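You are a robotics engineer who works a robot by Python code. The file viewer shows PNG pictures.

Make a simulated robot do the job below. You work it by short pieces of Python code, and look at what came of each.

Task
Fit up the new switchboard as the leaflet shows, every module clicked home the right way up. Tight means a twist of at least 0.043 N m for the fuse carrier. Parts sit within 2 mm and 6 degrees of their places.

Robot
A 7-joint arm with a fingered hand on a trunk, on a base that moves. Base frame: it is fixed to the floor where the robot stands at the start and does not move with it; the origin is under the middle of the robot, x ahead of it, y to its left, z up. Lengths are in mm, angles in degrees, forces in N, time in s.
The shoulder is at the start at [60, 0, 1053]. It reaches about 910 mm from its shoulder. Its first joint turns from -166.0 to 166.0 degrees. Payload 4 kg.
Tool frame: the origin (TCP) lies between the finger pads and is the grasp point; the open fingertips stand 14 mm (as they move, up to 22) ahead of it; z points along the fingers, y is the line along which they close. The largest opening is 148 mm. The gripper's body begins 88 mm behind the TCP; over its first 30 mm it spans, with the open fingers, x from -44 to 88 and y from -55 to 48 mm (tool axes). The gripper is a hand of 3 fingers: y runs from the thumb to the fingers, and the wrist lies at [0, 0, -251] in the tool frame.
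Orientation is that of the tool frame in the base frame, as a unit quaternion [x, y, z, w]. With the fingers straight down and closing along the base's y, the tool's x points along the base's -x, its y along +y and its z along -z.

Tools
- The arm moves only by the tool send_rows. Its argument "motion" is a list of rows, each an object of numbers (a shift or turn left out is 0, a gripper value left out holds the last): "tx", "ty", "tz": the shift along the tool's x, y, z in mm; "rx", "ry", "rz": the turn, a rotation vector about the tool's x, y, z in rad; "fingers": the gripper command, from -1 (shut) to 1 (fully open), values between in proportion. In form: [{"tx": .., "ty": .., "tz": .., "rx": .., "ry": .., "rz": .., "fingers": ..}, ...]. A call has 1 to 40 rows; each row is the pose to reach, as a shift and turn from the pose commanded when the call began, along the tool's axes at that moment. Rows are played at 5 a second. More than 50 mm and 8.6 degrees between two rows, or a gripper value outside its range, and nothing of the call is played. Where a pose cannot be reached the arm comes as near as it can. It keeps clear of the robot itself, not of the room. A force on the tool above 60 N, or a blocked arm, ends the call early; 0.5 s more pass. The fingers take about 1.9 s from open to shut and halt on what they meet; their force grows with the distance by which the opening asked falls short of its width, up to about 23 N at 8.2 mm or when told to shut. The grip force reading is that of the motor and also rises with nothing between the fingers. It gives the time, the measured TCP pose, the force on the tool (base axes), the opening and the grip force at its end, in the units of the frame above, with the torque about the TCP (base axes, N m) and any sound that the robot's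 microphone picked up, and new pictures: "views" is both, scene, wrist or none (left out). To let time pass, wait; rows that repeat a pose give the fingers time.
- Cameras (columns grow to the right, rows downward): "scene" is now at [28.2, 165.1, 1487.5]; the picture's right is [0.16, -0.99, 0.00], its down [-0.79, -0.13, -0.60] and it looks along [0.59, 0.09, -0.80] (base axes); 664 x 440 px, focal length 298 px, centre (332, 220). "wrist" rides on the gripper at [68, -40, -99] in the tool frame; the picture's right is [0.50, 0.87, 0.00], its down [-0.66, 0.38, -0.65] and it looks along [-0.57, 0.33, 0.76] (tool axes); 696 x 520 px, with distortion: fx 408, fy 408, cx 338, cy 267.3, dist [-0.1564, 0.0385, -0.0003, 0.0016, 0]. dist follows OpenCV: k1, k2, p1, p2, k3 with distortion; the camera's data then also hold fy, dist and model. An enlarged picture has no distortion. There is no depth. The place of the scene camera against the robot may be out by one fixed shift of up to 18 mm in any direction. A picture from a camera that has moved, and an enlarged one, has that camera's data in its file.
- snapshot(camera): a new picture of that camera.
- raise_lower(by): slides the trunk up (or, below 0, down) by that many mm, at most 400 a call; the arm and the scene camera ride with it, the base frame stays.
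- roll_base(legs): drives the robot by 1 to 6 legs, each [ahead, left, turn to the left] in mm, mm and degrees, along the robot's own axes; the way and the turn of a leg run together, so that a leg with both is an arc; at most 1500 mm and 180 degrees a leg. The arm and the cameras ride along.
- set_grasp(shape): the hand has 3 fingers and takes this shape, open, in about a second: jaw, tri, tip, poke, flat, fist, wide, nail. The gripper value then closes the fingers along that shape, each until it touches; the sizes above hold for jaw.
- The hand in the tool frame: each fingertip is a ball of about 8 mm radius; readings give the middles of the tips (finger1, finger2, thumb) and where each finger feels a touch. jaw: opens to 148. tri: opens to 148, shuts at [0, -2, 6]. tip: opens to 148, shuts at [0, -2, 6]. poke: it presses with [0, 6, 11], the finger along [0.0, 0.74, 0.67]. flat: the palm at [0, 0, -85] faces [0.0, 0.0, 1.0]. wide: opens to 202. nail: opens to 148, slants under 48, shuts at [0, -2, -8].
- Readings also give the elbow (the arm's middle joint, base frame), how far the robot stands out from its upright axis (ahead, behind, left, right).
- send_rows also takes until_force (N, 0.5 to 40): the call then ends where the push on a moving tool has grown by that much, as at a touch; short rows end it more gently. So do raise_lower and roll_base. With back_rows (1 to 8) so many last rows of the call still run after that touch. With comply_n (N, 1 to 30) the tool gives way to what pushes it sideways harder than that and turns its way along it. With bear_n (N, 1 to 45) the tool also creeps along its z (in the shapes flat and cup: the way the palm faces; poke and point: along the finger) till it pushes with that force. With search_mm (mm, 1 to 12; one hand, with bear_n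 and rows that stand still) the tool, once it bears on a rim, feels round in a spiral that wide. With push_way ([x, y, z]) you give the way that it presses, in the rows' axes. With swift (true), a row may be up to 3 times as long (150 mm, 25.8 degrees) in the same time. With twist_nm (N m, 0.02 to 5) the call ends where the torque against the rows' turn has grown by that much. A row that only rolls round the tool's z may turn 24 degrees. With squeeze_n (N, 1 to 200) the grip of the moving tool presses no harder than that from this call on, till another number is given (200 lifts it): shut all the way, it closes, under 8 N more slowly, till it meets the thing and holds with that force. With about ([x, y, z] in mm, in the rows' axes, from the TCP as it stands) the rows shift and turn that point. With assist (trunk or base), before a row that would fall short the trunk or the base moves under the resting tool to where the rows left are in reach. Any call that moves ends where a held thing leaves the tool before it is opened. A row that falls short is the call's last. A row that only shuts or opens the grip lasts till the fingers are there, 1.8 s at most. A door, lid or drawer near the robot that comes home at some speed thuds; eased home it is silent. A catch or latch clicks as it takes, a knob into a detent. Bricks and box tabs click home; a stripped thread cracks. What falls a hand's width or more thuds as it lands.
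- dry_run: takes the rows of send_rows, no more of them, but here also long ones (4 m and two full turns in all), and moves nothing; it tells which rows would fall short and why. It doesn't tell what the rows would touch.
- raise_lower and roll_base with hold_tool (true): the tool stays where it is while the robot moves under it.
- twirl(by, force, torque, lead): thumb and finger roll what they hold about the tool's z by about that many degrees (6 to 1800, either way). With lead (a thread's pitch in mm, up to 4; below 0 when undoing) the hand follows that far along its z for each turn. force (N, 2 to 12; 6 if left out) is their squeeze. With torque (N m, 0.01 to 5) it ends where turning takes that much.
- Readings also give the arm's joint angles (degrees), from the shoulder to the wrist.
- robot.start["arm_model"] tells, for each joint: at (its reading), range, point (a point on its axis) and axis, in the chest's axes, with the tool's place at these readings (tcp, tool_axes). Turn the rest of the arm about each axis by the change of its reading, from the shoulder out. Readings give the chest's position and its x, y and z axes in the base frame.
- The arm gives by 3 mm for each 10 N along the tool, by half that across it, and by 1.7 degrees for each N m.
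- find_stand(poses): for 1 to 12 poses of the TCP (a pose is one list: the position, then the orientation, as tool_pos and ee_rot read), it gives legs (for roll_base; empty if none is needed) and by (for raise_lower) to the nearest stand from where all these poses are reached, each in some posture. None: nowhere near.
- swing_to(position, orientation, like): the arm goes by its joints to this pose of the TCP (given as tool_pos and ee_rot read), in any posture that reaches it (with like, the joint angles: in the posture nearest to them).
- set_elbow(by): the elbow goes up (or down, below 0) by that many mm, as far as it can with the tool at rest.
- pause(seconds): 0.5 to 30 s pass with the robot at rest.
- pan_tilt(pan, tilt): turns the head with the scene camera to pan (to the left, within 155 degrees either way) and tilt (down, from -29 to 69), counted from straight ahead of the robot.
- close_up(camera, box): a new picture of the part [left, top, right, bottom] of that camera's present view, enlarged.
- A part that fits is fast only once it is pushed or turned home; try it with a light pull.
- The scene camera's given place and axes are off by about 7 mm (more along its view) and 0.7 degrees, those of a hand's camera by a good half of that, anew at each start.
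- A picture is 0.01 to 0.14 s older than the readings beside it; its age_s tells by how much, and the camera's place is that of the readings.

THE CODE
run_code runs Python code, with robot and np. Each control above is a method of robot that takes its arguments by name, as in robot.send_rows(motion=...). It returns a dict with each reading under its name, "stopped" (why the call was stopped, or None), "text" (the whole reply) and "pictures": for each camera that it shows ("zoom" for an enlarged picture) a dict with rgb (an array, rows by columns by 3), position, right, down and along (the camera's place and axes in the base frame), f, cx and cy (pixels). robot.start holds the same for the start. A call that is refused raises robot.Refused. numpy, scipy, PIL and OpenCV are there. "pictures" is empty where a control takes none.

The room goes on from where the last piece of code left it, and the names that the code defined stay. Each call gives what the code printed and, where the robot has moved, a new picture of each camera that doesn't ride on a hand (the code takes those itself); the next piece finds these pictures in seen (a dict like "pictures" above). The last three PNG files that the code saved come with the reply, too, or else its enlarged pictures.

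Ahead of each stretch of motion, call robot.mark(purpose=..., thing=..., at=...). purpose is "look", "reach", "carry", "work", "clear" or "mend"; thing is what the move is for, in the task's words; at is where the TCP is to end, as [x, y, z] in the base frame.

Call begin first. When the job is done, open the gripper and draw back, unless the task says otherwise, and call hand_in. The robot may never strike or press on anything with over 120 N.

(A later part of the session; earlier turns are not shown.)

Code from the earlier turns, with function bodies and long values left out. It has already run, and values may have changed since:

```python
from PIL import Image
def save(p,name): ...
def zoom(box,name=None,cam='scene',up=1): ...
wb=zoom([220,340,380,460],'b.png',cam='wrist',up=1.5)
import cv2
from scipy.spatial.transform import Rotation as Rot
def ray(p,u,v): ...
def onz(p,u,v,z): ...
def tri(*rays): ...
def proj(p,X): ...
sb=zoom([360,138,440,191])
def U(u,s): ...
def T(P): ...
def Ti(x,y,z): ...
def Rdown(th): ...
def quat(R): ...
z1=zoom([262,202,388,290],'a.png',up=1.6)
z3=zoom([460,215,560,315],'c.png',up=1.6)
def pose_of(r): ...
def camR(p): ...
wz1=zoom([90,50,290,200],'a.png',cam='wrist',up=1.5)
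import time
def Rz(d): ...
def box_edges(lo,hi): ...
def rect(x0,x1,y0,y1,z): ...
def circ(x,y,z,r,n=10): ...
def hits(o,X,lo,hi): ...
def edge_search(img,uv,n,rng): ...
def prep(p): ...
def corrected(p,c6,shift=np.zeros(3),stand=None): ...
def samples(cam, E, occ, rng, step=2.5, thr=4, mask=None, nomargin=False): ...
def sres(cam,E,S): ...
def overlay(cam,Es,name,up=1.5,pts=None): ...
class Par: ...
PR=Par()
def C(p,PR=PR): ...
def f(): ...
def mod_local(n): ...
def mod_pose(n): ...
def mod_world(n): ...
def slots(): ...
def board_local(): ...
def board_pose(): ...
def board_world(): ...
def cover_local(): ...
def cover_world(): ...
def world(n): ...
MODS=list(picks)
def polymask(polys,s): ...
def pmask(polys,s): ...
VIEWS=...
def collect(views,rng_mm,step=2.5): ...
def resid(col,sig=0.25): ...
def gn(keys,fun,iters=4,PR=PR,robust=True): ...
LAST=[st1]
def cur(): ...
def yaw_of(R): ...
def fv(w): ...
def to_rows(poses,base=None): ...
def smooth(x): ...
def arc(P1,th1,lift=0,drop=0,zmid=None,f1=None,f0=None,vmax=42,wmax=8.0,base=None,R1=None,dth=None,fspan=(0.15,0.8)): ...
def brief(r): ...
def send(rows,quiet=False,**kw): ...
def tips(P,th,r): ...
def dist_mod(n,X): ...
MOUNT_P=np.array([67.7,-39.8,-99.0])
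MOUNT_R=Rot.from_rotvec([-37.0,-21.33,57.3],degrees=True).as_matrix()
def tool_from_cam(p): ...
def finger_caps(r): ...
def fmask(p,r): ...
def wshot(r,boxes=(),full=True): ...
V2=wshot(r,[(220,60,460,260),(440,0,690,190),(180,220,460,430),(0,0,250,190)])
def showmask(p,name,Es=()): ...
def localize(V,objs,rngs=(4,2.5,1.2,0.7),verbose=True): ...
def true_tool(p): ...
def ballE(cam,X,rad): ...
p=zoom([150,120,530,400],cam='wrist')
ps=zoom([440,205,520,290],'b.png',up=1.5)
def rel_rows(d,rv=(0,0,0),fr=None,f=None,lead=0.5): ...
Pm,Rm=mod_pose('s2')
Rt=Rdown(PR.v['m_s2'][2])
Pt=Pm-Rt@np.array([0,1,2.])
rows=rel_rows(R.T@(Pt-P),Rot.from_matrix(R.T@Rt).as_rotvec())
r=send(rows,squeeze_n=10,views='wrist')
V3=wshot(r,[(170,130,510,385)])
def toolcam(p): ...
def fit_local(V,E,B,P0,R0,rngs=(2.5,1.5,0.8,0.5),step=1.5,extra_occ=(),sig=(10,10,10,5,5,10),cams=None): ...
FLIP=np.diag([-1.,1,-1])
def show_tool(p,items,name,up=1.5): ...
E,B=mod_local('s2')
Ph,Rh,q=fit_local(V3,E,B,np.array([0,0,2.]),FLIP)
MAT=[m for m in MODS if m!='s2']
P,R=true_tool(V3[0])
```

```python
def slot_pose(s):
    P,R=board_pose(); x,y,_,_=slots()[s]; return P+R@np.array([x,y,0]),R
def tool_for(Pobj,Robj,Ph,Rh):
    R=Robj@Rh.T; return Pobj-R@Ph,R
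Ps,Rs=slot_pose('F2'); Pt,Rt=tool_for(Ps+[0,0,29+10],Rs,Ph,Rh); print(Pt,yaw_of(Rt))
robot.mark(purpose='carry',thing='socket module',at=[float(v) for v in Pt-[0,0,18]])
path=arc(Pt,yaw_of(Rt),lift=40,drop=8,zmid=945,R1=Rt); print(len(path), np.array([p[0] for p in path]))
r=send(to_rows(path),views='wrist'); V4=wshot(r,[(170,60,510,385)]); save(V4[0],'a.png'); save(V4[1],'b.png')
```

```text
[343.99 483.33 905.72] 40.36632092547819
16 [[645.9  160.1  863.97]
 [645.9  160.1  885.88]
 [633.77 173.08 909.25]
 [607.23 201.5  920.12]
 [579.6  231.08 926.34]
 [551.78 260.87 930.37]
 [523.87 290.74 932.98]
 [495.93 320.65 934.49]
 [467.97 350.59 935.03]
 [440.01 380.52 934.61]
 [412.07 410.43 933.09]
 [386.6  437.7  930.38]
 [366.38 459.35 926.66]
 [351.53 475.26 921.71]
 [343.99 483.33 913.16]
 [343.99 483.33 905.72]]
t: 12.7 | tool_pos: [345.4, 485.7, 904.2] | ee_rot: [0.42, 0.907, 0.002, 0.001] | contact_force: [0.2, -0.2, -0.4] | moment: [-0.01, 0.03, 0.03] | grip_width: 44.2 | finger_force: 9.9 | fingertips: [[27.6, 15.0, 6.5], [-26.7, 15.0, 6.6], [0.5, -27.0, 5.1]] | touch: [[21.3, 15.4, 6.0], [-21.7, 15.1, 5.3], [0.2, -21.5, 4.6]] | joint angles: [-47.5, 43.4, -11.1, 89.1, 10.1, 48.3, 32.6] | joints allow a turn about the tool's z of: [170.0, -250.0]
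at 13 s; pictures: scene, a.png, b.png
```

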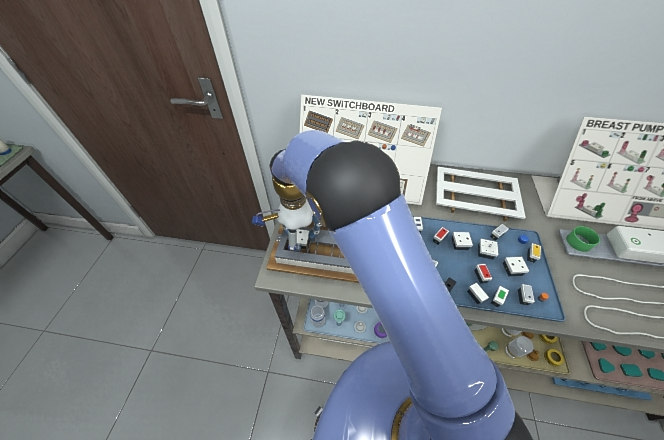

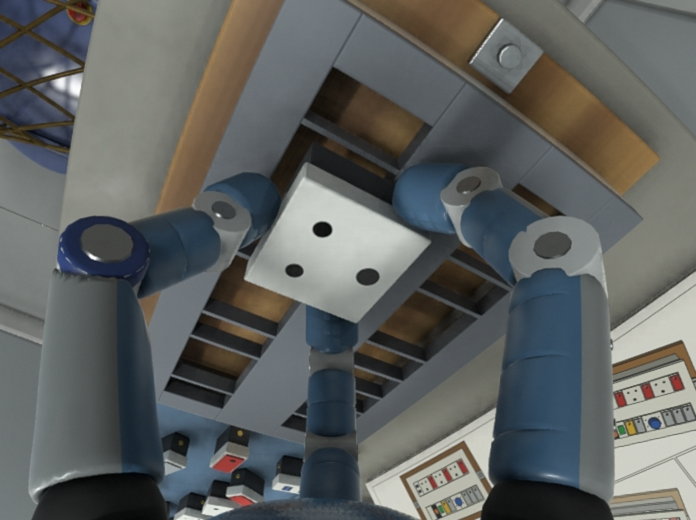

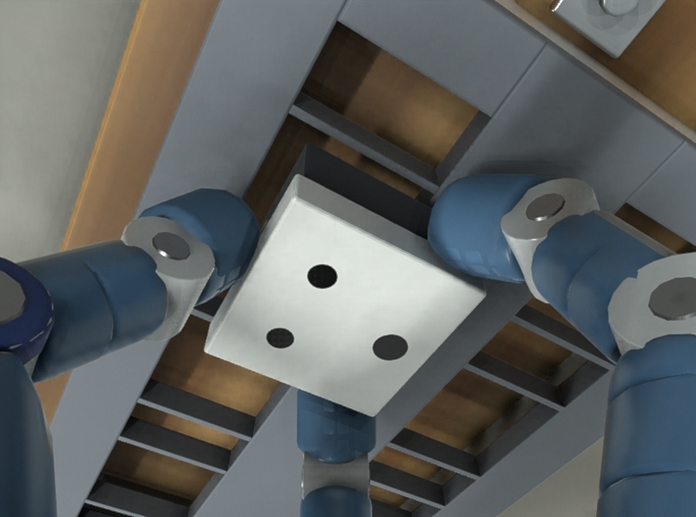

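```python
PLACED={}
def board_model():
    E=[board_local()]; B=[]
    for s,(n,dz) in PLACED.items():
        x,y,_,_=slots()[s]; e,b=mod_local(n); off=np.array([x,y,dz]); e=e+off
        e=e[(e[:,:,2].min(1)>dz-0.5)]   # only its top edges
        E.append(e); B+=[(lo+off,hi+off) for lo,hi in b[:1]]
    return np.concatenate(E),B
def measure(V,n,slot,Ph,Rh,show='a.png'):
    E,B=mod_local(n); Ph,Rh,q1=fit_local(V,E,B,Ph,Rh)
    P,R=tool_from_cam(V[0]); Pb,Rb=board_pose(); Eb,Bb=board_model(); x,y,_,_=slots()[slot]; off=np.array([x,y,0])
    Eb=Eb-off; Bb=[(lo-off,hi-off) for lo,hi in Bb]
    Ps,Rs,q2=fit_local(V,Eb,Bb,R.T@(Pb+Rb@off-P),R.T@Rb,rngs=(4,2.5,1.5,0.8,0.5),step=3,extra_occ=[(Ph,Rh,lo,hi) for lo,hi in B],sig=(5,5,5,.7,.7,.7))
    bot=Rs.T@(Ph+Rh@np.array([0,0,-PR.v['msh'][7]])-Ps); top=Rs.T@(Ph-Ps)
    rel=Rot.from_matrix(Rs.T@Rh).as_rotvec(degrees=True)
    print('held',Ph,q1,'| board',q2,'| bottom in slot',bot,'top',top,'tilt,yaw',rel,'| tool at',(Pb+Rb@off)-Rb@Rs.T@Ps,'read',P)
    if show: show_tool(V[-1],[(E,Ph,Rh),(Eb,Ps,Rs)],show)
    return Ph,Rh,Ps,Rs
Ph,Rh,Ps,Rs=measure(V4,'s2','F2',Ph,Rh)
```

```text
held [-1.09  1.13  1.31] (371, 0.083) | board (896, 0.072) | bottom in slot [-0.84  4.66  9.99] top [-0.86  4.95 38.79] tilt,yaw [-0.57 -0.04  0.16] | tool at [346.16 486.34 905.27] read [345.97 485.75 904.99]
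at 13 s; pictures: a.png
```

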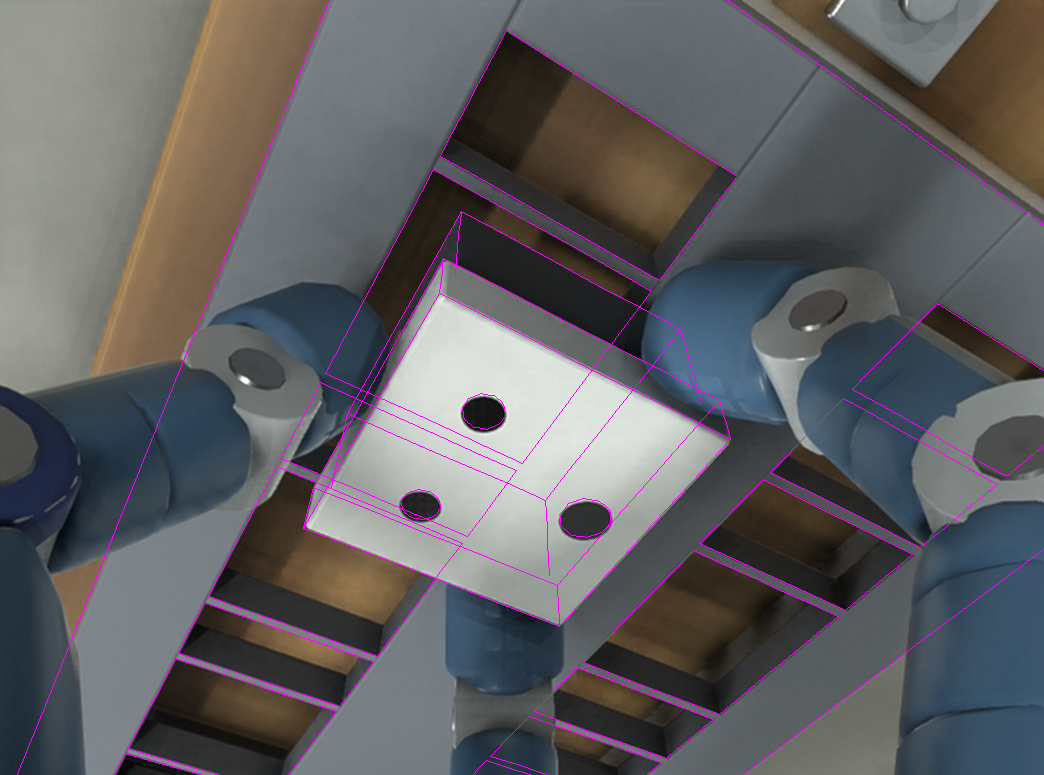

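```python
def delta_for(Ph,Rh,Ps,Rs,hbot,off=(0,0)):
    Pt=Ps+Rs@np.array([off[0],off[1],PR.v['msh'][7]+hbot]); Rd=Rs@Rh.T
    return Pt-Rd@Ph,Rot.from_matrix(Rd).as_rotvec()
d,rv=delta_for(Ph,Rh,Ps,Rs,2.5); print(d,np.degrees(rv))
r=send(rel_rows(d,rv),views='wrist'); V5=wshot(r,[(170,60,510,385)])
Ph,Rh,Ps,Rs=measure(V5,'s2','F2',Ph,Rh)
```

```text
[-0.85 -5.01  7.47] [-0.57  0.03  0.16]
t: 13.5 | tool_pos: [342.0, 481.0, 897.0] | ee_rot: [0.424, 0.906, 0.006, 0.001] | contact_force: [-0.4, 0.1, -0.8] | moment: [0.02, -0.01, -0.03] | grip_width: 44.2 | finger_force: 9.9 | fingertips: [[27.6, 15.0, 6.5], [-27.2, 15.9, 5.5], [0.5, -27.0, 5.1]] | touch: [[21.7, 15.2, 6.0], [-22.2, 15.9, 6.3], [-0.1, -22.5, 5.4]] | joint angles: [-48.1, 43.3, -11.2, 91.0, 10.1, 46.1, 33.3] | joints allow a turn about the tool's z of: [170.0, -250.0]
held [ 0.07  0.86 -0.08] (371, 0.137) | board (846, 0.072) | bottom in slot [-2.38 -1.42  4.21] top [-1.29 -0.57 32.98] tilt,yaw [-1.69  2.16  0.13] | tool at [342.63 482.41 898.06] read [341.53 482.24 897.86]
at 14 s; pictures: scene, a.png
```

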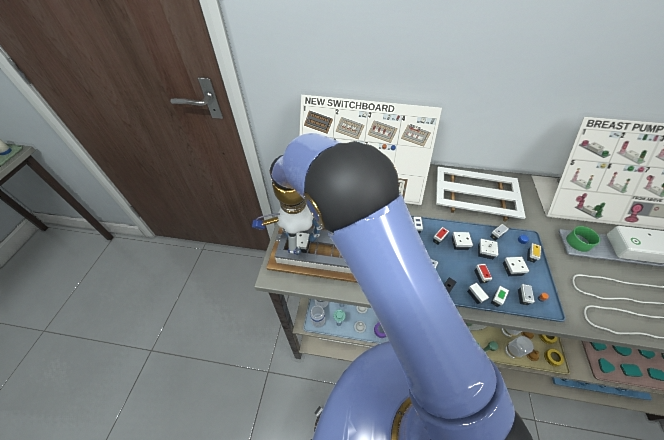

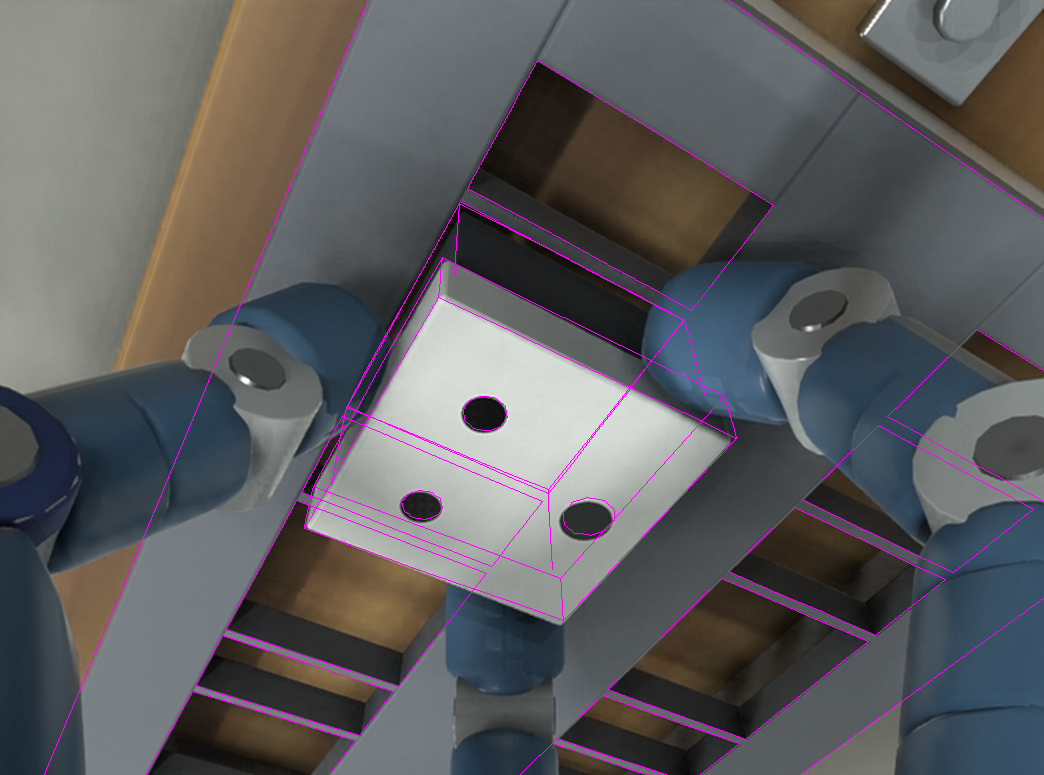

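```python
def score(cams,E,B,P,R,extra_occ=(),step=1.5):
    Ew=E@R.T+P; s=0;n=0
    for c in cams:
        sc_=c['f']/max(60,((P-c['position'])@c['along']))
        S=samples(c,Ew,[(P,R,lo,hi) for lo,hi in B]+list(extra_occ),max(1.5,0.6*sc_),step=step,mask=c.get('mask'),thr=-1)
        if S is None: continue
        r_=sres(c,Ew,S)/sc_; s+=(np.exp(-0.5*(r_/0.2)**2)*np.minimum(1,S['g']/10)).sum(); n+=len(r_)
    return s/max(n,1)
def fit_multi(V,E,B,P0,R0,nst=10,spread=1.5,extra_occ=(),sig=(4,4,3,2,2,4),step=1.5):
    cams=[toolcam(p) for p in V]; rs=np.random.RandomState(0); out=[]
    for i in range(nst):
        dP=rs.randn(3)*spread*[1,1,.5]*(i>1); dR=Rot.from_rotvec(rs.randn(3)*[.5,.5,1.5]*(i>1),degrees=True).as_matrix()
        try: P,R,q=fit_local(V,E,B,P0+dP,R0@dR,rngs=((1.0,0.7,0.5) if i==0 else (2.2,1.4,0.9,0.6,0.5)),extra_occ=extra_occ,sig=sig,cams=cams,step=step)
        except Exception as e: continue
        out.append((score(cams,E,B,P,R,extra_occ,step),P,R,q))
    out.sort(key=lambda o:-o[0]); s,P,R,q=out[0]
    P,R,q=fit_local(V,E,B,P,R,rngs=(0.6,0.5),extra_occ=extra_occ,cams=cams,step=step)
    return P,R,q+(round(float(s),2),int(sum(np.linalg.norm(o[1]-P)<0.3 for o in out)))
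def measure(V,n,slot,Ph,Rh,show='a.png'):
    E,B=mod_local(n); Ph,Rh,q1=fit_multi(V,E,B,Ph,Rh)
    P,R=tool_from_cam(V[0]); Pb,Rb=board_pose(); Eb,Bb=board_model(); x,y,_,_=slots()[slot]; off=np.array([x,y,0])
    Eb=Eb-off; Bb=[(lo-off,hi-off) for lo,hi in Bb]
    Ps,Rs,q2=fit_multi(V,Eb,Bb,R.T@(Pb+Rb@off-P),R.T@Rb,nst=5,spread=1.0,step=3,extra_occ=[(Ph,Rh,lo,hi) for lo,hi in B],sig=(3,3,3,.5,.5,.5))
    bot=Rs.T@(Ph+Rh@np.array([0,0,-PR.v['msh'][7]])-Ps); top=Rs.T@(Ph-Ps)
    rel=Rot.from_matrix(Rs.T@Rh).as_rotvec(degrees=True)
    print('held',Ph,q1,'| board',q2,'| bottom in slot',bot,'top',top,'tilt,yaw',rel,'| tool at',(Pb+Rb@off)-Rb@Rs.T@Ps,'read',P)
    if show: show_tool(V[-1],[(E,Ph,Rh),(Eb,Ps,Rs)],show)
    return Ph,Rh,Ps,Rs
t0=time.time(); Ph,Rh,Ps,Rs=measure(V5,'s2','F2',np.array([-1.1,1.1,1.3]),FLIP); print(time.time()-t0)
```

```text
held [-1.02  1.18  1.23] (371, 0.057, 0.76, 8) | board (842, 0.071, 0.85, 5) | bottom in slot [-0.33 -0.24  2.87] top [-0.19 -0.23 31.68] tilt,yaw [-0.02  0.28 -0.29] | tool at [342.63 482.41 898.06] read [341.53 482.24 897.86]
2.5089120864868164
at 14 s; pictures: a.png
```

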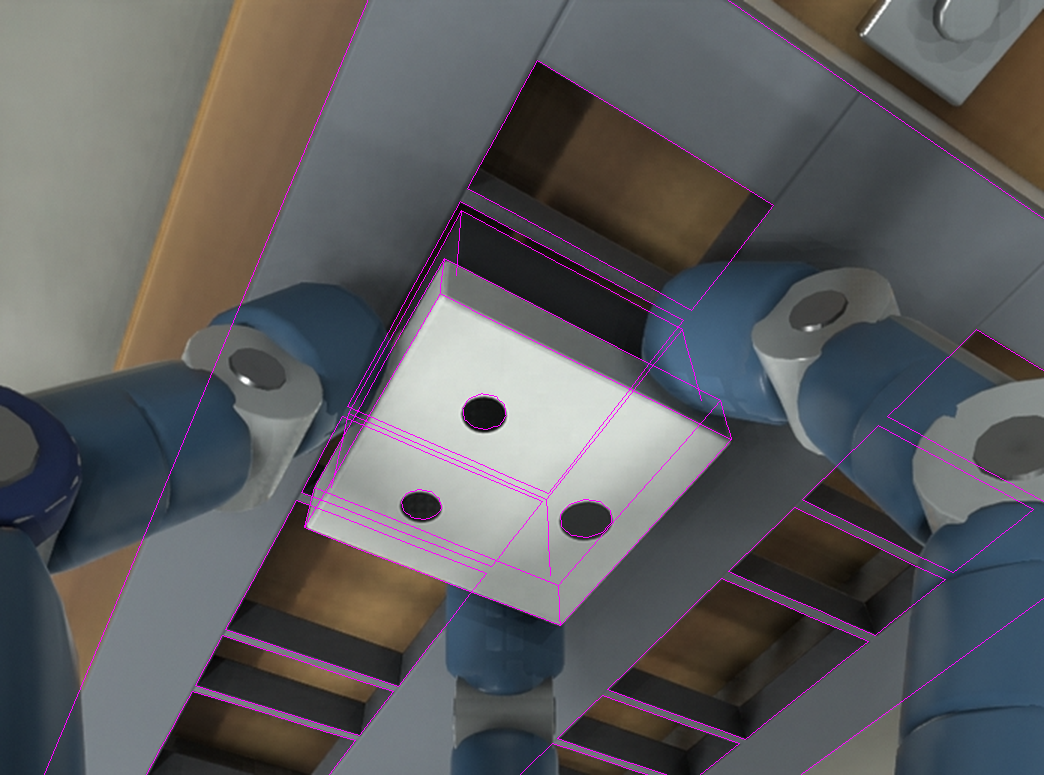

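```python
d,rv=delta_for(Ph,Rh,Ps,Rs,-17); print(d,np.degrees(rv))
rows=rel_rows(d,rv,fr=[.08,.2,.4,.6,.75,.88,1],lead=0.08)
r=send(rows,until_force=4,views='wrist'); V6=wshot(r,[(170,60,510,385)])
Ph,Rh,Ps,Rs=measure(V6,'s2','F2',Ph,Rh)
```

```text
[-0.25 -0.07 19.88] [-0.02 -0.27 -0.29]
t: 15.3 | tool_pos: [341.9, 480.6, 885.5] | ee_rot: [0.419, 0.908, 0.005, 0.001] | contact_force: [-0.2, -0.9, 2.5] | moment: [-0.07, 0.03, 0.03] | grip_width: 44.4 | finger_force: 10.2 | fingertips: [[26.6, 15.8, 6.1], [-27.2, 15.9, 5.5], [0.0, -26.1, 4.7]] | touch: [[22.7, 16.4, 6.0], [-22.4, 15.8, 5.6], [-0.5, -23.2, 7.7]] | joint angles: [-47.7, 44.7, -10.7, 91.0, 10.3, 44.7, 32.7] | joints allow a turn about the tool's z of: [170.0, -250.0] | stopped in row 6: the force on the tool changed by as much as was asked; the commanded pose now lies on the row's line, as far along as the tool got
held [-1.17  2.25  1.29] (313, 0.063, 0.65, 1) | board (806, 0.063, 0.85, 4) | bottom in slot [  0.25   0.41 -10.46] top [ 0.24  0.63 18.34] tilt,yaw [-0.44 -0.01  0.08] | tool at [342.67 482.04 884.78] read [342.04 482.07 885.  ]
at 15 s; pictures: scene, a.png
```

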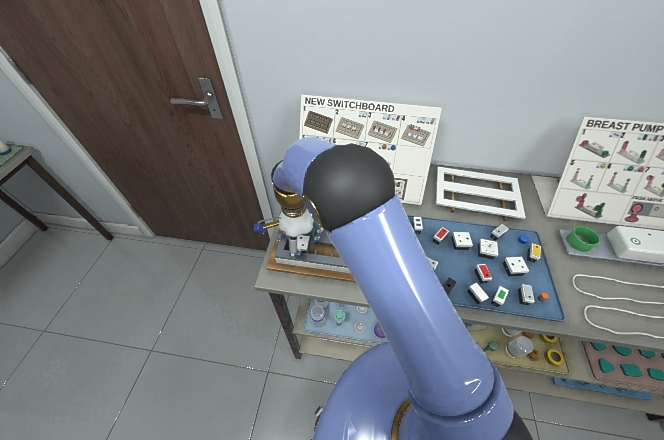

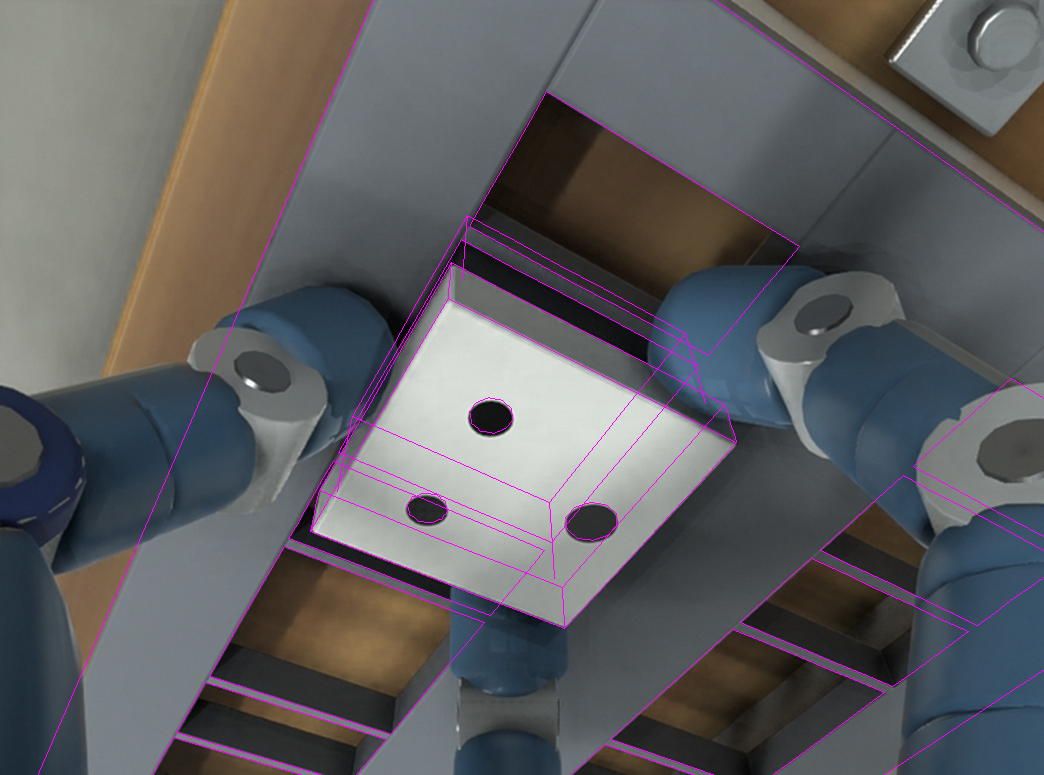

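```python
robot.mark(purpose='work',thing='socket module',at=[float(v) for v in slot_pose('F2')[0]+[0,0,27]])
rows=[dict(tz=-1,fingers=fv(52)),dict(tz=-1.5,fingers=fv(60)),dict(tz=-6,fingers=fv(60)),dict(tz=-16,ty=1,fingers=fv(60)),dict(tz=-23,ty=1.5,fingers=fv(52)),dict(tz=-24,ty=1.5,fingers=fv(36)),dict(tz=-24,ty=1.5,fingers=fv(20)),dict(tz=-24,ty=1.5,fingers=fv(14))]
r=send(rows,views='wrist'); V7=wshot(r,[(170,60,510,385)])
def measure_seat(V,n,slot,h=12,show='a.png',rot=0):
    P,R=tool_from_cam(V[0]); Pb,Rb=board_pose(); Eb,Bb=board_model(); x,y,_,_=slots()[slot]; off=np.array([x,y,0])
    Eb=Eb-off; Bb=[(lo-off,hi-off) for lo,hi in Bb]; E,B=mod_local(n); E=E[E[:,:,2].min(1)>-9.5]; B=B[:1]
    Ps0,Rs0=R.T@(Pb+Rb@off-P),R.T@Rb; Rr=Rz(rot)
    Ps,Rs,q2=fit_multi(V,Eb,Bb,Ps0,Rs0,nst=5,spread=1.0,step=3,extra_occ=[(Ps0+Rs0@[0,0,h],Rs0,lo-1,hi+1) for lo,hi in B],sig=(3,3,3,.5,.5,.5))
    cams=[toolcam(p) for p in V]; occ=[(Ps,Rs,lo,hi) for lo,hi in Bb]
    hs=np.arange(8,22,0.25); sc_=[score(cams,E,B,Ps+Rs@[0,0,hh],Rs@Rr,occ) for hh in hs]; h=hs[int(np.argmax(sc_))]
    Pm,Rm,q1=fit_local(V,E,B,Ps+Rs@[0,0,h],Rs@Rr,rngs=(0.9,0.6,0.5),extra_occ=occ,sig=(.3,.3,2,1,1,.7),cams=cams)
    print('seat',n,slot,'h',h,round(max(sc_),2),'top',Rs.T@(Pm-Ps),'tilt',Rot.from_matrix(Rs.T@Rm@Rr.T).as_rotvec(degrees=True),q1,'board',q2,'slot in tool',Ps)
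    if show: show_tool(V[-1],[(E,Pm,Rm),(Eb,Ps,Rs)],show)
    return Pm,Rm,Ps,Rs
Pm,Rm,Ps,Rs=measure_seat(V7,'s2','F2')
```

```text
t: 19.4 | tool_pos: [343.0, 482.3, 909.3] | ee_rot: [0.421, 0.907, 0.005, 0.002] | contact_force: [-0.1, 0.3, 1.1] | mean force: [0.09, -0.1, 0.07] | moment: [-0.02, 0.02, 0.0] | grip_width: 14.8 | finger_force: 0.1 | fingertips: [[11.3, 5.7, 4.5], [-11.3, 5.7, 4.7], [0.1, -12.8, 4.8]] | joint angles: [-47.9, 42.3, -11.2, 90.4, 9.6, 47.7, 33.0] | joints allow a turn about the tool's z of: [170.0, -250.0]
seat s2 F2 h 9.25 0.77 top [-0.24 -0.09 10.06] tilt [ 0.03 -0.62  0.18] (247, 0.047) board (704, 0.073, 0.82, 4) slot in tool [-1.27 -1.06 44.53]
at 19 s; pictures: scene, a.png
```

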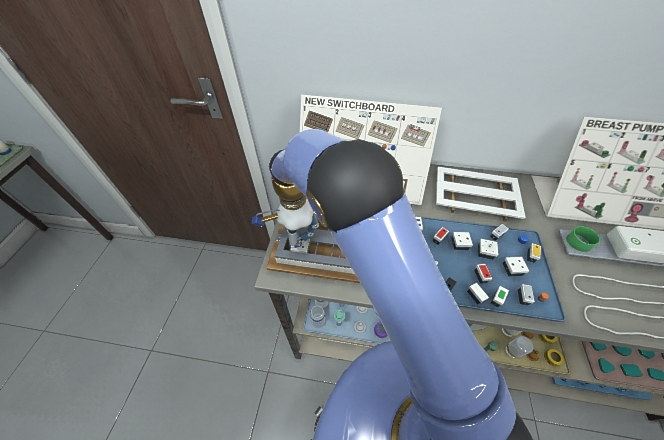

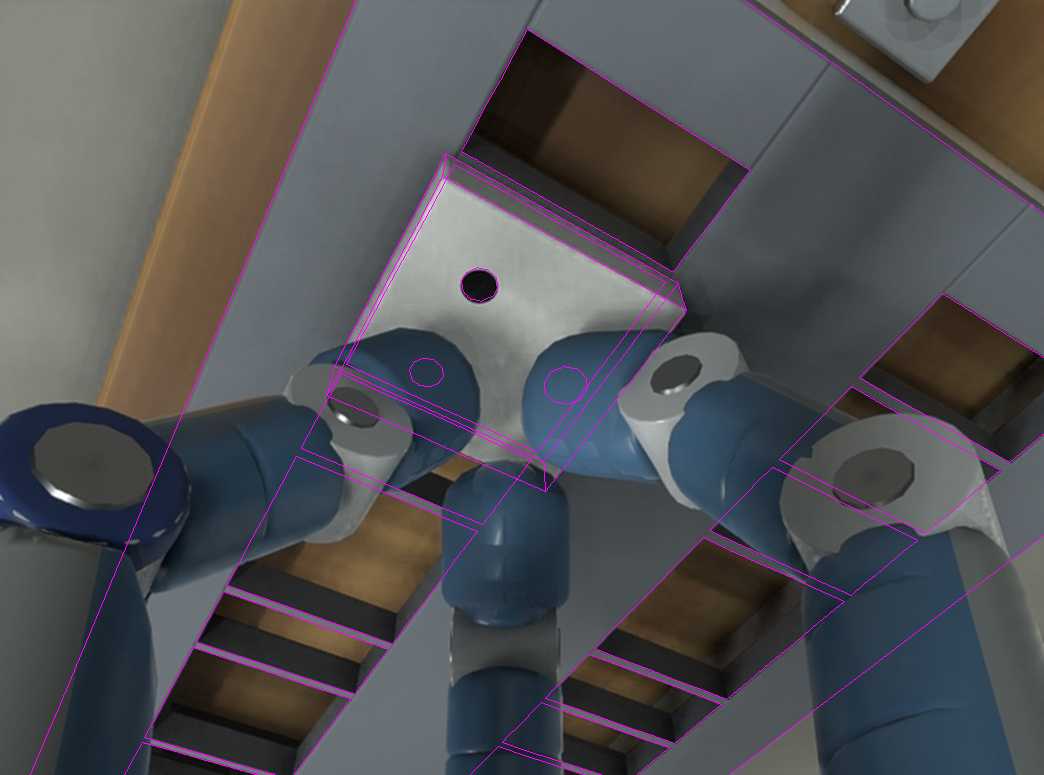

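```python
rows=[dict(tx=-.5,ty=-1,tz=z) for z in (5,10,13,15,17,19,21,23,25)]
r=send(rows,until_force=20,views='wrist'); print(r.keys()); V8=wshot(r,[(170,60,510,385)])
Pm,Rm,Ps,Rs=measure_seat(V8,'s2','F2')
```

```text
t: 21.8 | tool_pos: [341.6, 482.9, 895.2] | ee_rot: [0.421, 0.907, 0.005, 0.001] | contact_force: [0.3, 1.6, 4.5] | moment: [-0.03, 0.04, -0.04] | grip_width: 11.9 | finger_force: 0.0 | fingertips: [[12.9, 7.2, 5.6], [-13.3, 7.2, 5.9], [0.4, -15.6, 6.2]] | touch: [-, [-14.2, 2.8, 16.3], [-0.4, -15.2, 15.6]] | joint angles: [-47.7, 43.7, -10.7, 90.5, 9.9, 46.2, 32.9] | joints allow a turn about the tool's z of: [170.0, -250.0] | heard: snap | stopped in row 9: the force on the tool changed by as much as was asked; the commanded pose now lies on the row's line, as far along as the tool got
dict_keys(['stopped', 'text', 't', 'tool_pos', 'ee_rot', 'contact_force', 'moment', 'grip_width', 'finger_force', 'shape', 'fingertips', 'touch', 'joint angles', 'elbow', "joints allow a turn about the tool's z of", 'trunk travel left (down, up)', 'robot x, y, heading', 'stands out', 'chest position', 'chest axes', 'head pan, tilt', 'heard', 'stopped in row 9', 'pictures'])
seat s2 F2 h 9.75 0.62 top [ 0.09 -0.14  9.68] tilt [ 0.26 -0.48  0.29] (188, 0.053) board (727, 0.075, 0.83, 4) slot in tool [-1.76 -0.39 31.02]
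at 22 s; pictures: scene, a.png
```

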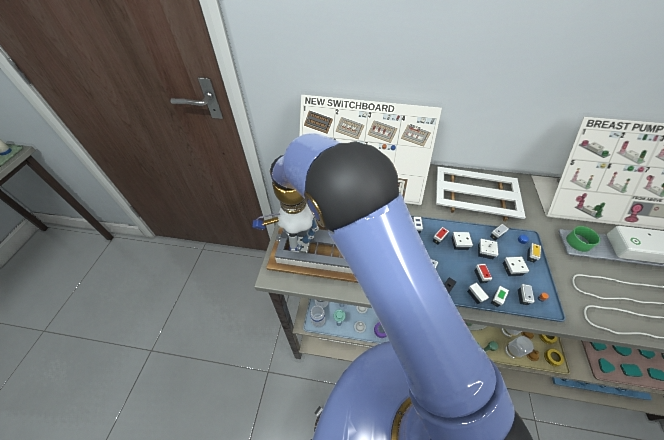

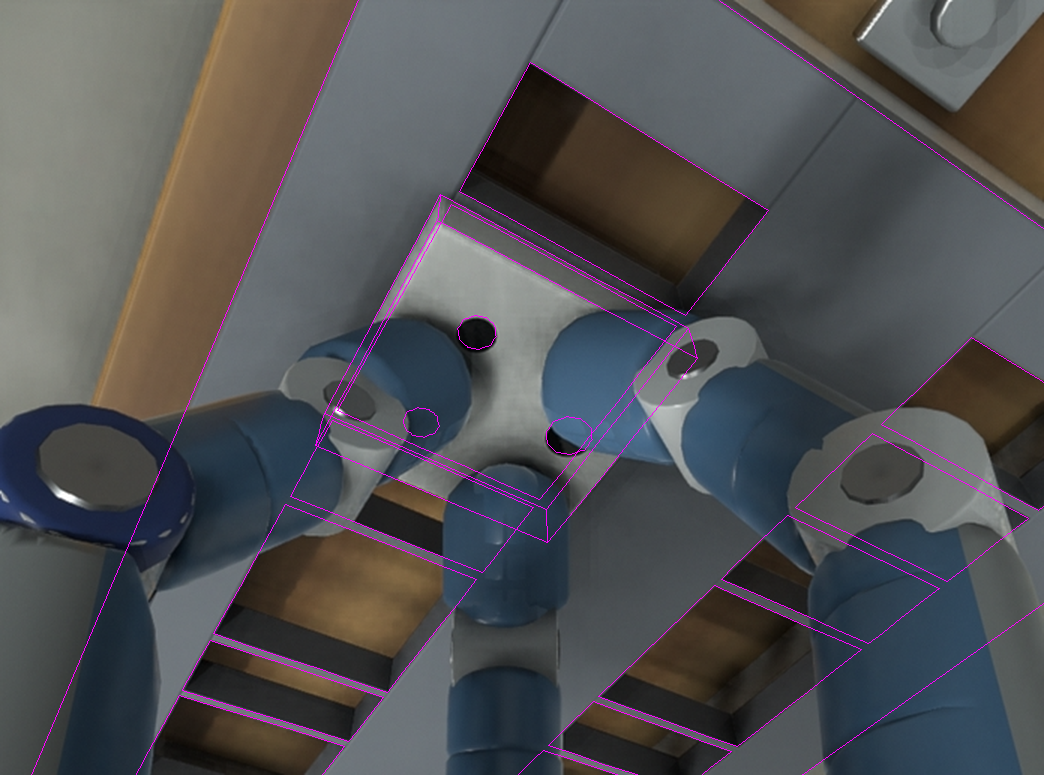

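```python
PLACED['F2']=('s2',9.2); MAT=[m for m in MODS if m!='s2']
c=PR.v['cW'].copy(); c[:3]+=MOUNT_R.T@np.array([1.0,-1.3,-5.0]); PR.prior['cW']=(np.r_[c[:3],0,0,0],np.array([.5,.5,.5,.4,.4,.4]))
def held_mask(p,Ph,Rh,n):
    m0=p['mask']; cam=toolcam(p); E,B=mod_local(n); H=cv2.convexHull(proj(cam,E.reshape(-1,3)@Rh.T+Ph).astype(np.float32))
    p['mask']=lambda X,uv: m0(X,uv)&np.array([cv2.pointPolygonTest(H,(float(a),float(b)),True)<-4 for a,b in uv])
for p in V4+V5: held_mask(p,np.array([-1.05,1.15,1.3]),FLIP,'s2')
for p in V3: held_mask(p,np.array([-1.05,-.2,1.55]),FLIP,'s2')
for V in (V4,V5): localize(V,['board'],rngs=(2.5,1.5,0.8,0.5))
COL=collect(VIEWS+[(p,MODS) for p in V2]+[(p,MAT) for p in V3]+[(p,['board']) for p in V4+V5],0.6)
keys=[k for k in PR.v if not k.startswith('p_') and k not in ('n_w6','n_w7','n_w8')]
gn(keys,lambda:resid(COL),iters=4)
for k in keys:
    if not k.startswith('m_') or k=='m_s1': print(k,PR.v[k],PR.sd[k])
print(np.median(abs(resid(COL,1))))
```

```text
loc n_w4 [ 0.02  0.28  0.22  0.09 -0.07  0.12] 410 0.097
loc n_w5 [ 0.74 -0.06  0.02  0.03 -0.15  0.13] 386 0.097
cW [ 2.57 -0.61 -6.9  -0.03 -0.16 -0.25] [0.41 0.44 0.45 0.03 0.05 0.05]
cS [-5.08 -1.98 -9.12  1.38 -0.21  0.04] [0.79 0.7  0.84 0.04 0.06 0.06]
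n_s0 [-0.55 -1.35 -0.18 -0.04 -0.03 -0.01] [0.53 0.53 0.5  0.04 0.04 0.04]
n_w0 [-0.04  0.02  1.18 -0.06  0.02 -0.04] [0.46 0.41 0.31 0.03 0.03 0.03]
n_s1 [-0.48  1.4   0.21  0.03  0.04  0.01] [0.53 0.52 0.5  0.04 0.04 0.04]
n_w1 [-0.01 -0.68 -0.7   0.04  0.06  0.01] [0.45 0.44 0.32 0.03 0.03 0.03]
mz [855.42] [0.59]
msh [22.06 44.5  44.67  9.2  19.2  41.86 39.85 28.85] [0.02 0.03 0.03 0.01 0.02 0.04 0.03 0.03]
rock [17.85 37.75  2.14 11.85  2.8 ] [0.02 0.04 0.01 0.03 0.02]
sock [12.98  3.69  9.5  -9.27  2.78] [0.04 0.03 0.03 0.03 0.02]
m_s1 [717.97 204.87 -42.6 ] [0.44 0.45 0.07]
board [418.97 457.5  870.    40.21] [0.49 0.46 0.59 0.06]
bsh [259.68 170.14  22.49   2.3   40.89  42.03   9.  ] [0.18 0.12 0.01 0.02 0.04 0.03 1.  ]
cover [935.45 287.13 841.58  36.15] [0.51 0.59 0.6  0.06]
csh [268.24 178.34 226.4   45.94  41.93   7.35] [0.19 0.13 0.16 0.05 0.03 0.03]
n_w2 [ 0.97  0.73 -0.58 -0.12 -0.02 -0.03] [0.32 0.36 0.29 0.03 0.03 0.03]
n_w3 [-0.69  0.47 -0.1  -0.03  0.04 -0.03] [0.32 0.36 0.3  0.03 0.03 0.03]
n_w4 [ 0.01 -0.14  0.14  0.04 -0.04  0.06] [0.43 0.4  0.31 0.04 0.04 0.03]
n_w5 [ 0.79 -0.45  0.03 -0.01 -0.1   0.07] [0.43 0.4  0.31 0.04 0.04 0.03]
0.08324096716663679
at 22 s; pictures: none, as the robot has not moved
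```

```python
orange=tri(ray(C(wz1),U(303,1.5),U(188,1.5)),ray(C(z3),U(777,1.6),U(569,1.6)))[0]; blue=tri(ray(C(sb),U(450,1.6),U(143,1.6)),ray(C(wb),U(540,1.5),U(632,1.5)))[0]; print(orange,blue)
def clear(n,k,d,rr,others):
    x,y,th=PR.v['m_'+n]; P=np.array([x,y,0])-d*Rdown(th+k)[:,1]; t=tips(P,th+k,rr+2.5)
    o=[(float(dist_mod(m,t).min()),m) for m in others if m!=n]+[(float(np.linalg.norm((t-orange)[:,:2],axis=1).min()-8),'orange'),(float(np.linalg.norm((t-blue)[:,:2],axis=1).min()-12),'blue')]
    c,m=min(o); return round(c-10.5,1),m
for n in ('s1','s3'):
    for k in (0,90,180,270): print(n,k,round((PR.v['m_'+n][2]+k+140)%360-140),[clear(n,k,d,38,MAT) for d in (-2,0,2,4)])
p=zoom([420,215,540,290],'a.png',up=1.5)
```

```text
[734.71 -33.49 843.36] [871.61  91.01 837.42]
s1 0 -43 [(3.1, 'r2'), (1.6, 'r2'), (0.1, 'r2'), (-1.4, 'r2')]
s1 90 47 [(-9.2, 'r2'), (-7.9, 'r2'), (-6.5, 'r2'), (-5.2, 'r2')]
s1 180 137 [(1.5, 'dim'), (-0.4, 'dim'), (-2.4, 'dim'), (-4.3, 'dim')]
s1 270 -133 [(-0.1, 'dim'), (0.3, 'dim'), (0.8, 'dim'), (1.2, 'dim')]
s3 0 142 [(5.2, 'dim'), (7.1, 'dim'), (9.0, 'dim'), (10.9, 'dim')]
s3 90 -128 [(25.3, 'dim'), (24.7, 'dim'), (24.1, 'dim'), (23.5, 'dim')]
s3 180 -38 [(19.7, 'yel'), (20.6, 'g4'), (19.9, 'g4'), (19.3, 'g4')]
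s3 270 52 [(-0.2, 'dim'), (1.6, 'dim'), (3.5, 'dim'), (5.4, 'dim')]
at 22 s; pictures: a.png
```

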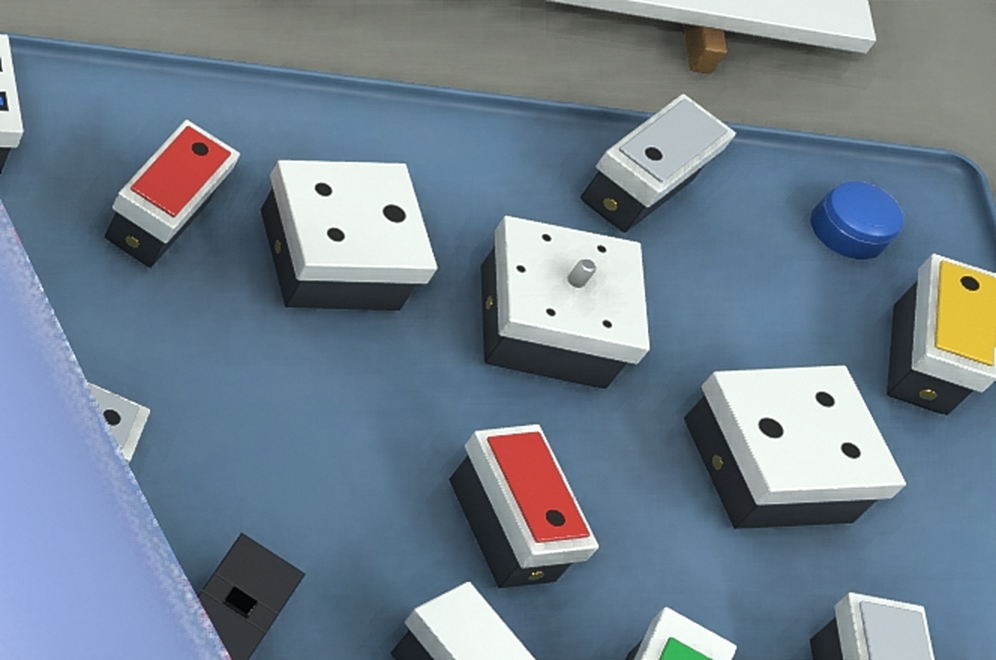

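```python
def est_board(slot,Ps,Rs):
    Pw,Rw=slot_pose(slot); R=Rw@Rs.T; return Pw-R@Ps,R
EST=[est_board('F2',Ps,Rs)]; print(EST[0][0],cur()[0])
def boxfor(cam,X,pad=30,asp=696/520):
    uv=proj(cam,X); lo=uv.min(0)-pad; hi=uv.max(0)+pad; c=(lo+hi)/2; w=max(hi[0]-lo[0],(hi[1]-lo[1])*asp); w=min(w,690); h=w/asp
    c=np.clip(c,[w/2+1,h/2+1],[695-w/2,519-h/2]); return (c[0]-w/2,c[1]-h/2,c[0]+w/2,c[1]+h/2)
NAME={'s':'socket module','r':'red switch module','g':'grey switch module','usb':'USB module','dim':'dimmer module','yel':'yellow switch module','green':'green lamp module','fuse':'fuse holder module','blank':'blank module'}
def nm(n): return NAME.get(n) or NAME[n[0]]
def hand_pose(k,d,zt): return np.array([0,d,zt]),FLIP@Rz(-k)   # wanted pose of the module in the tool frame
G={}
def approach(n,k,d,w,zt=3.0,dth=None,hover=30,lift=22):
    G.update(n=n,k=k,d=d,zt=zt); Ph,Rh=hand_pose(k,d,zt); Pm,Rm=mod_pose(n); Pt,Rt=tool_for(Pm,Rm,Ph,Rh)
    robot.mark(purpose='reach',thing=nm(n),at=[float(v) for v in Pt])
    path=arc(Pt+[0,0,hover],yaw_of(Rt),lift=lift,drop=10,zmid=945,f1=fv(w),base=EST[0],dth=dth); rows=to_rows(path,EST[0])
    t=robot.dry_run(motion=rows)['text']
    if not t.startswith('every row'): print(t); raise RuntimeError('reach')
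    r=send(rows,views='wrist'); return look_pick(r)
def look_pick(r,show='a.png'):
    n=G['n']; E,B=mod_local(n); Pm,Rm=mod_pose(n); w=r['pictures']['wrist']; P,R=tool_from_cam(w)
    V=wshot(r,[boxfor(corrected(w,PR.v['cW']),E.reshape(-1,3)@Rm.T+Pm,pad=45)])
    occ=[(R.T@(p-P),R.T@r_,lo,hi) for m in MAT if m!=n for p,r_,lo,hi in mod_world(m)[1]]
    Pl,Rl,q=fit_multi(V,E,B,R.T@(Pm-P),R.T@Rm,extra_occ=occ,sig=(4,4,1.5,.3,.3,4))
    Ph,Rh=hand_pose(G['k'],G['d'],G['zt']); Rd=Rl@Rh.T; d=Pl-Rd@Ph; rv=Rot.from_matrix(Rd).as_rotvec()
    print('module in tool',Pl,q,'expected',R.T@(Pm-P),'-> move',d,np.degrees(rv)); G.update(move=(d,rv),V=V,q=q,Pl=Pl,Rl=Rl)
    if show: show_tool(V[-1],[(E,Pl,Rl)],show)
    return V
V=approach('s1',0,-0.5,63)
```

```text
[342.2  483.13 901.02] [341.6 482.9 895.2]
t: 25.4 | tool_pos: [716.8, 201.9, 883.6] | ee_rot: [0.917, 0.4, -0.002, 0.001] | contact_force: [-0.3, -0.1, 0.1] | moment: [0.0, 0.01, 0.0] | grip_width: 60.9 | finger_force: 0.0 | fingertips: [[34.6, 20.7, 6.1], [-34.0, 20.0, 5.9], [0.0, -39.7, 6.2]] | joint angles: [-6.4, 48.7, -29.6, 90.2, 29.2, 49.2, 48.7] | joints allow a turn about the tool's z of: [140.0, -280.0]
module in tool [ 2.1  -2.86 27.05] (571, 0.092, 0.78, 5) expected [ 1.44 -1.32 27.71] -> move [ 2.06 -2.31 24.06] [ 0.98  0.87 -0.16]
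at 25 s; pictures: scene, a.png
```

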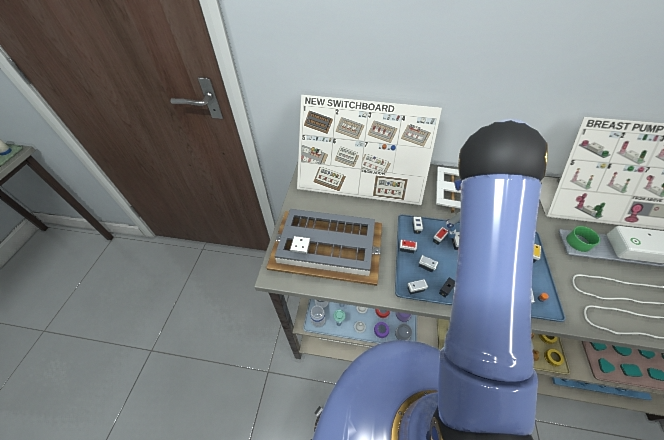

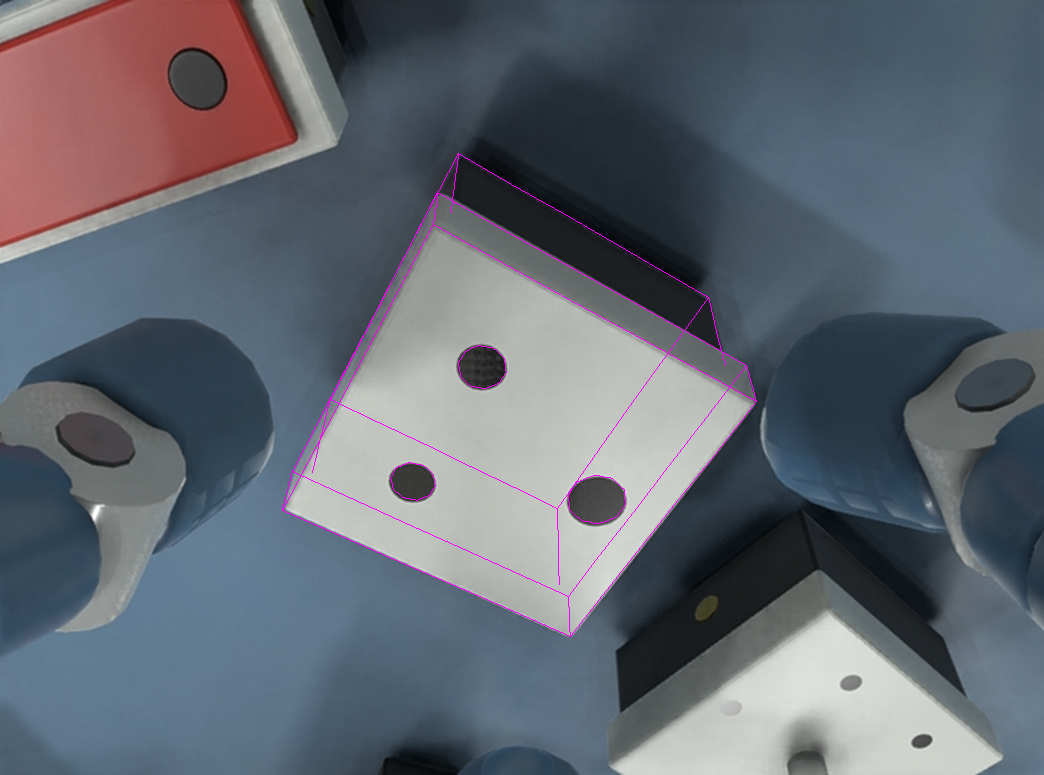

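```python
def look_pick(r,show='a.png',V=None):
    n=G['n']; E,B=mod_local(n); Pm,Rm=mod_pose(n)
    if V is None:
        w=r['pictures']['wrist']; V=wshot(r,[boxfor(corrected(w,PR.v['cW']),E.reshape(-1,3)@Rm.T+Pm,pad=45)])
    k='n_'+V[0]['shot']; PR.v[k][:]=0; old=PR.v['m_'+n].copy()
    pr=PR.prior[k]; PR.prior[k]=(pr[0],np.array([2,2,1,.03,.03,.1]))
    for rng in (2.5,1.8,1.2,0.7,0.5):
        col=collect([(p,MAT) for p in V],rng); gn([k]+(['m_'+n] if rng<1 and len(MAT)>3 else []),lambda:resid(col,sig=max(0.2,rng/4)),iters=2)
    PR.prior[k]=pr; rr=resid(col,1)
    P,R=true_tool(V[0]); Pm,Rm=mod_pose(n); Pl,Rl=R.T@(Pm-P),R.T@Rm
    sc_=score([toolcam(p) for p in V],E,B,Pl,Rl)
    Ph,Rh=hand_pose(G['k'],G['d'],G['zt']); Rd=Rl@Rh.T; d=Pl-Rd@Ph; rv=Rot.from_matrix(Rd).as_rotvec(); EST[0]=(P,R)
    print('loc',PR.v[k],len(rr),np.median(abs(rr)).round(3),'score',round(sc_,2),'module moved',PR.v['m_'+n]-old,'-> move',d,np.degrees(rv)); G.update(move=(d,rv),V=V,score=sc_)
    if show: show_tool(V[-1],[(E,Pl,Rl)],show)
    return V
V=look_pick(LAST[0],V=V)
im=np.concatenate([V2[0]['rgb'][120:380,120:580],V[0]['rgb'][120:380,120:580]],0); Image.fromarray(im).resize((920,1040),Image.LANCZOS).save('b.png')
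```

```text
loc [ 0.34 -1.68 -0.7  -0.03 -0.05  0.07] 1452 0.124 score 0.72 module moved [-0.13 -0.07  0.1 ] -> move [ 2.21 -2.48 24.02] [ 0.08  0.26 -0.27]
at 25 s; pictures: a.png, b.png
```

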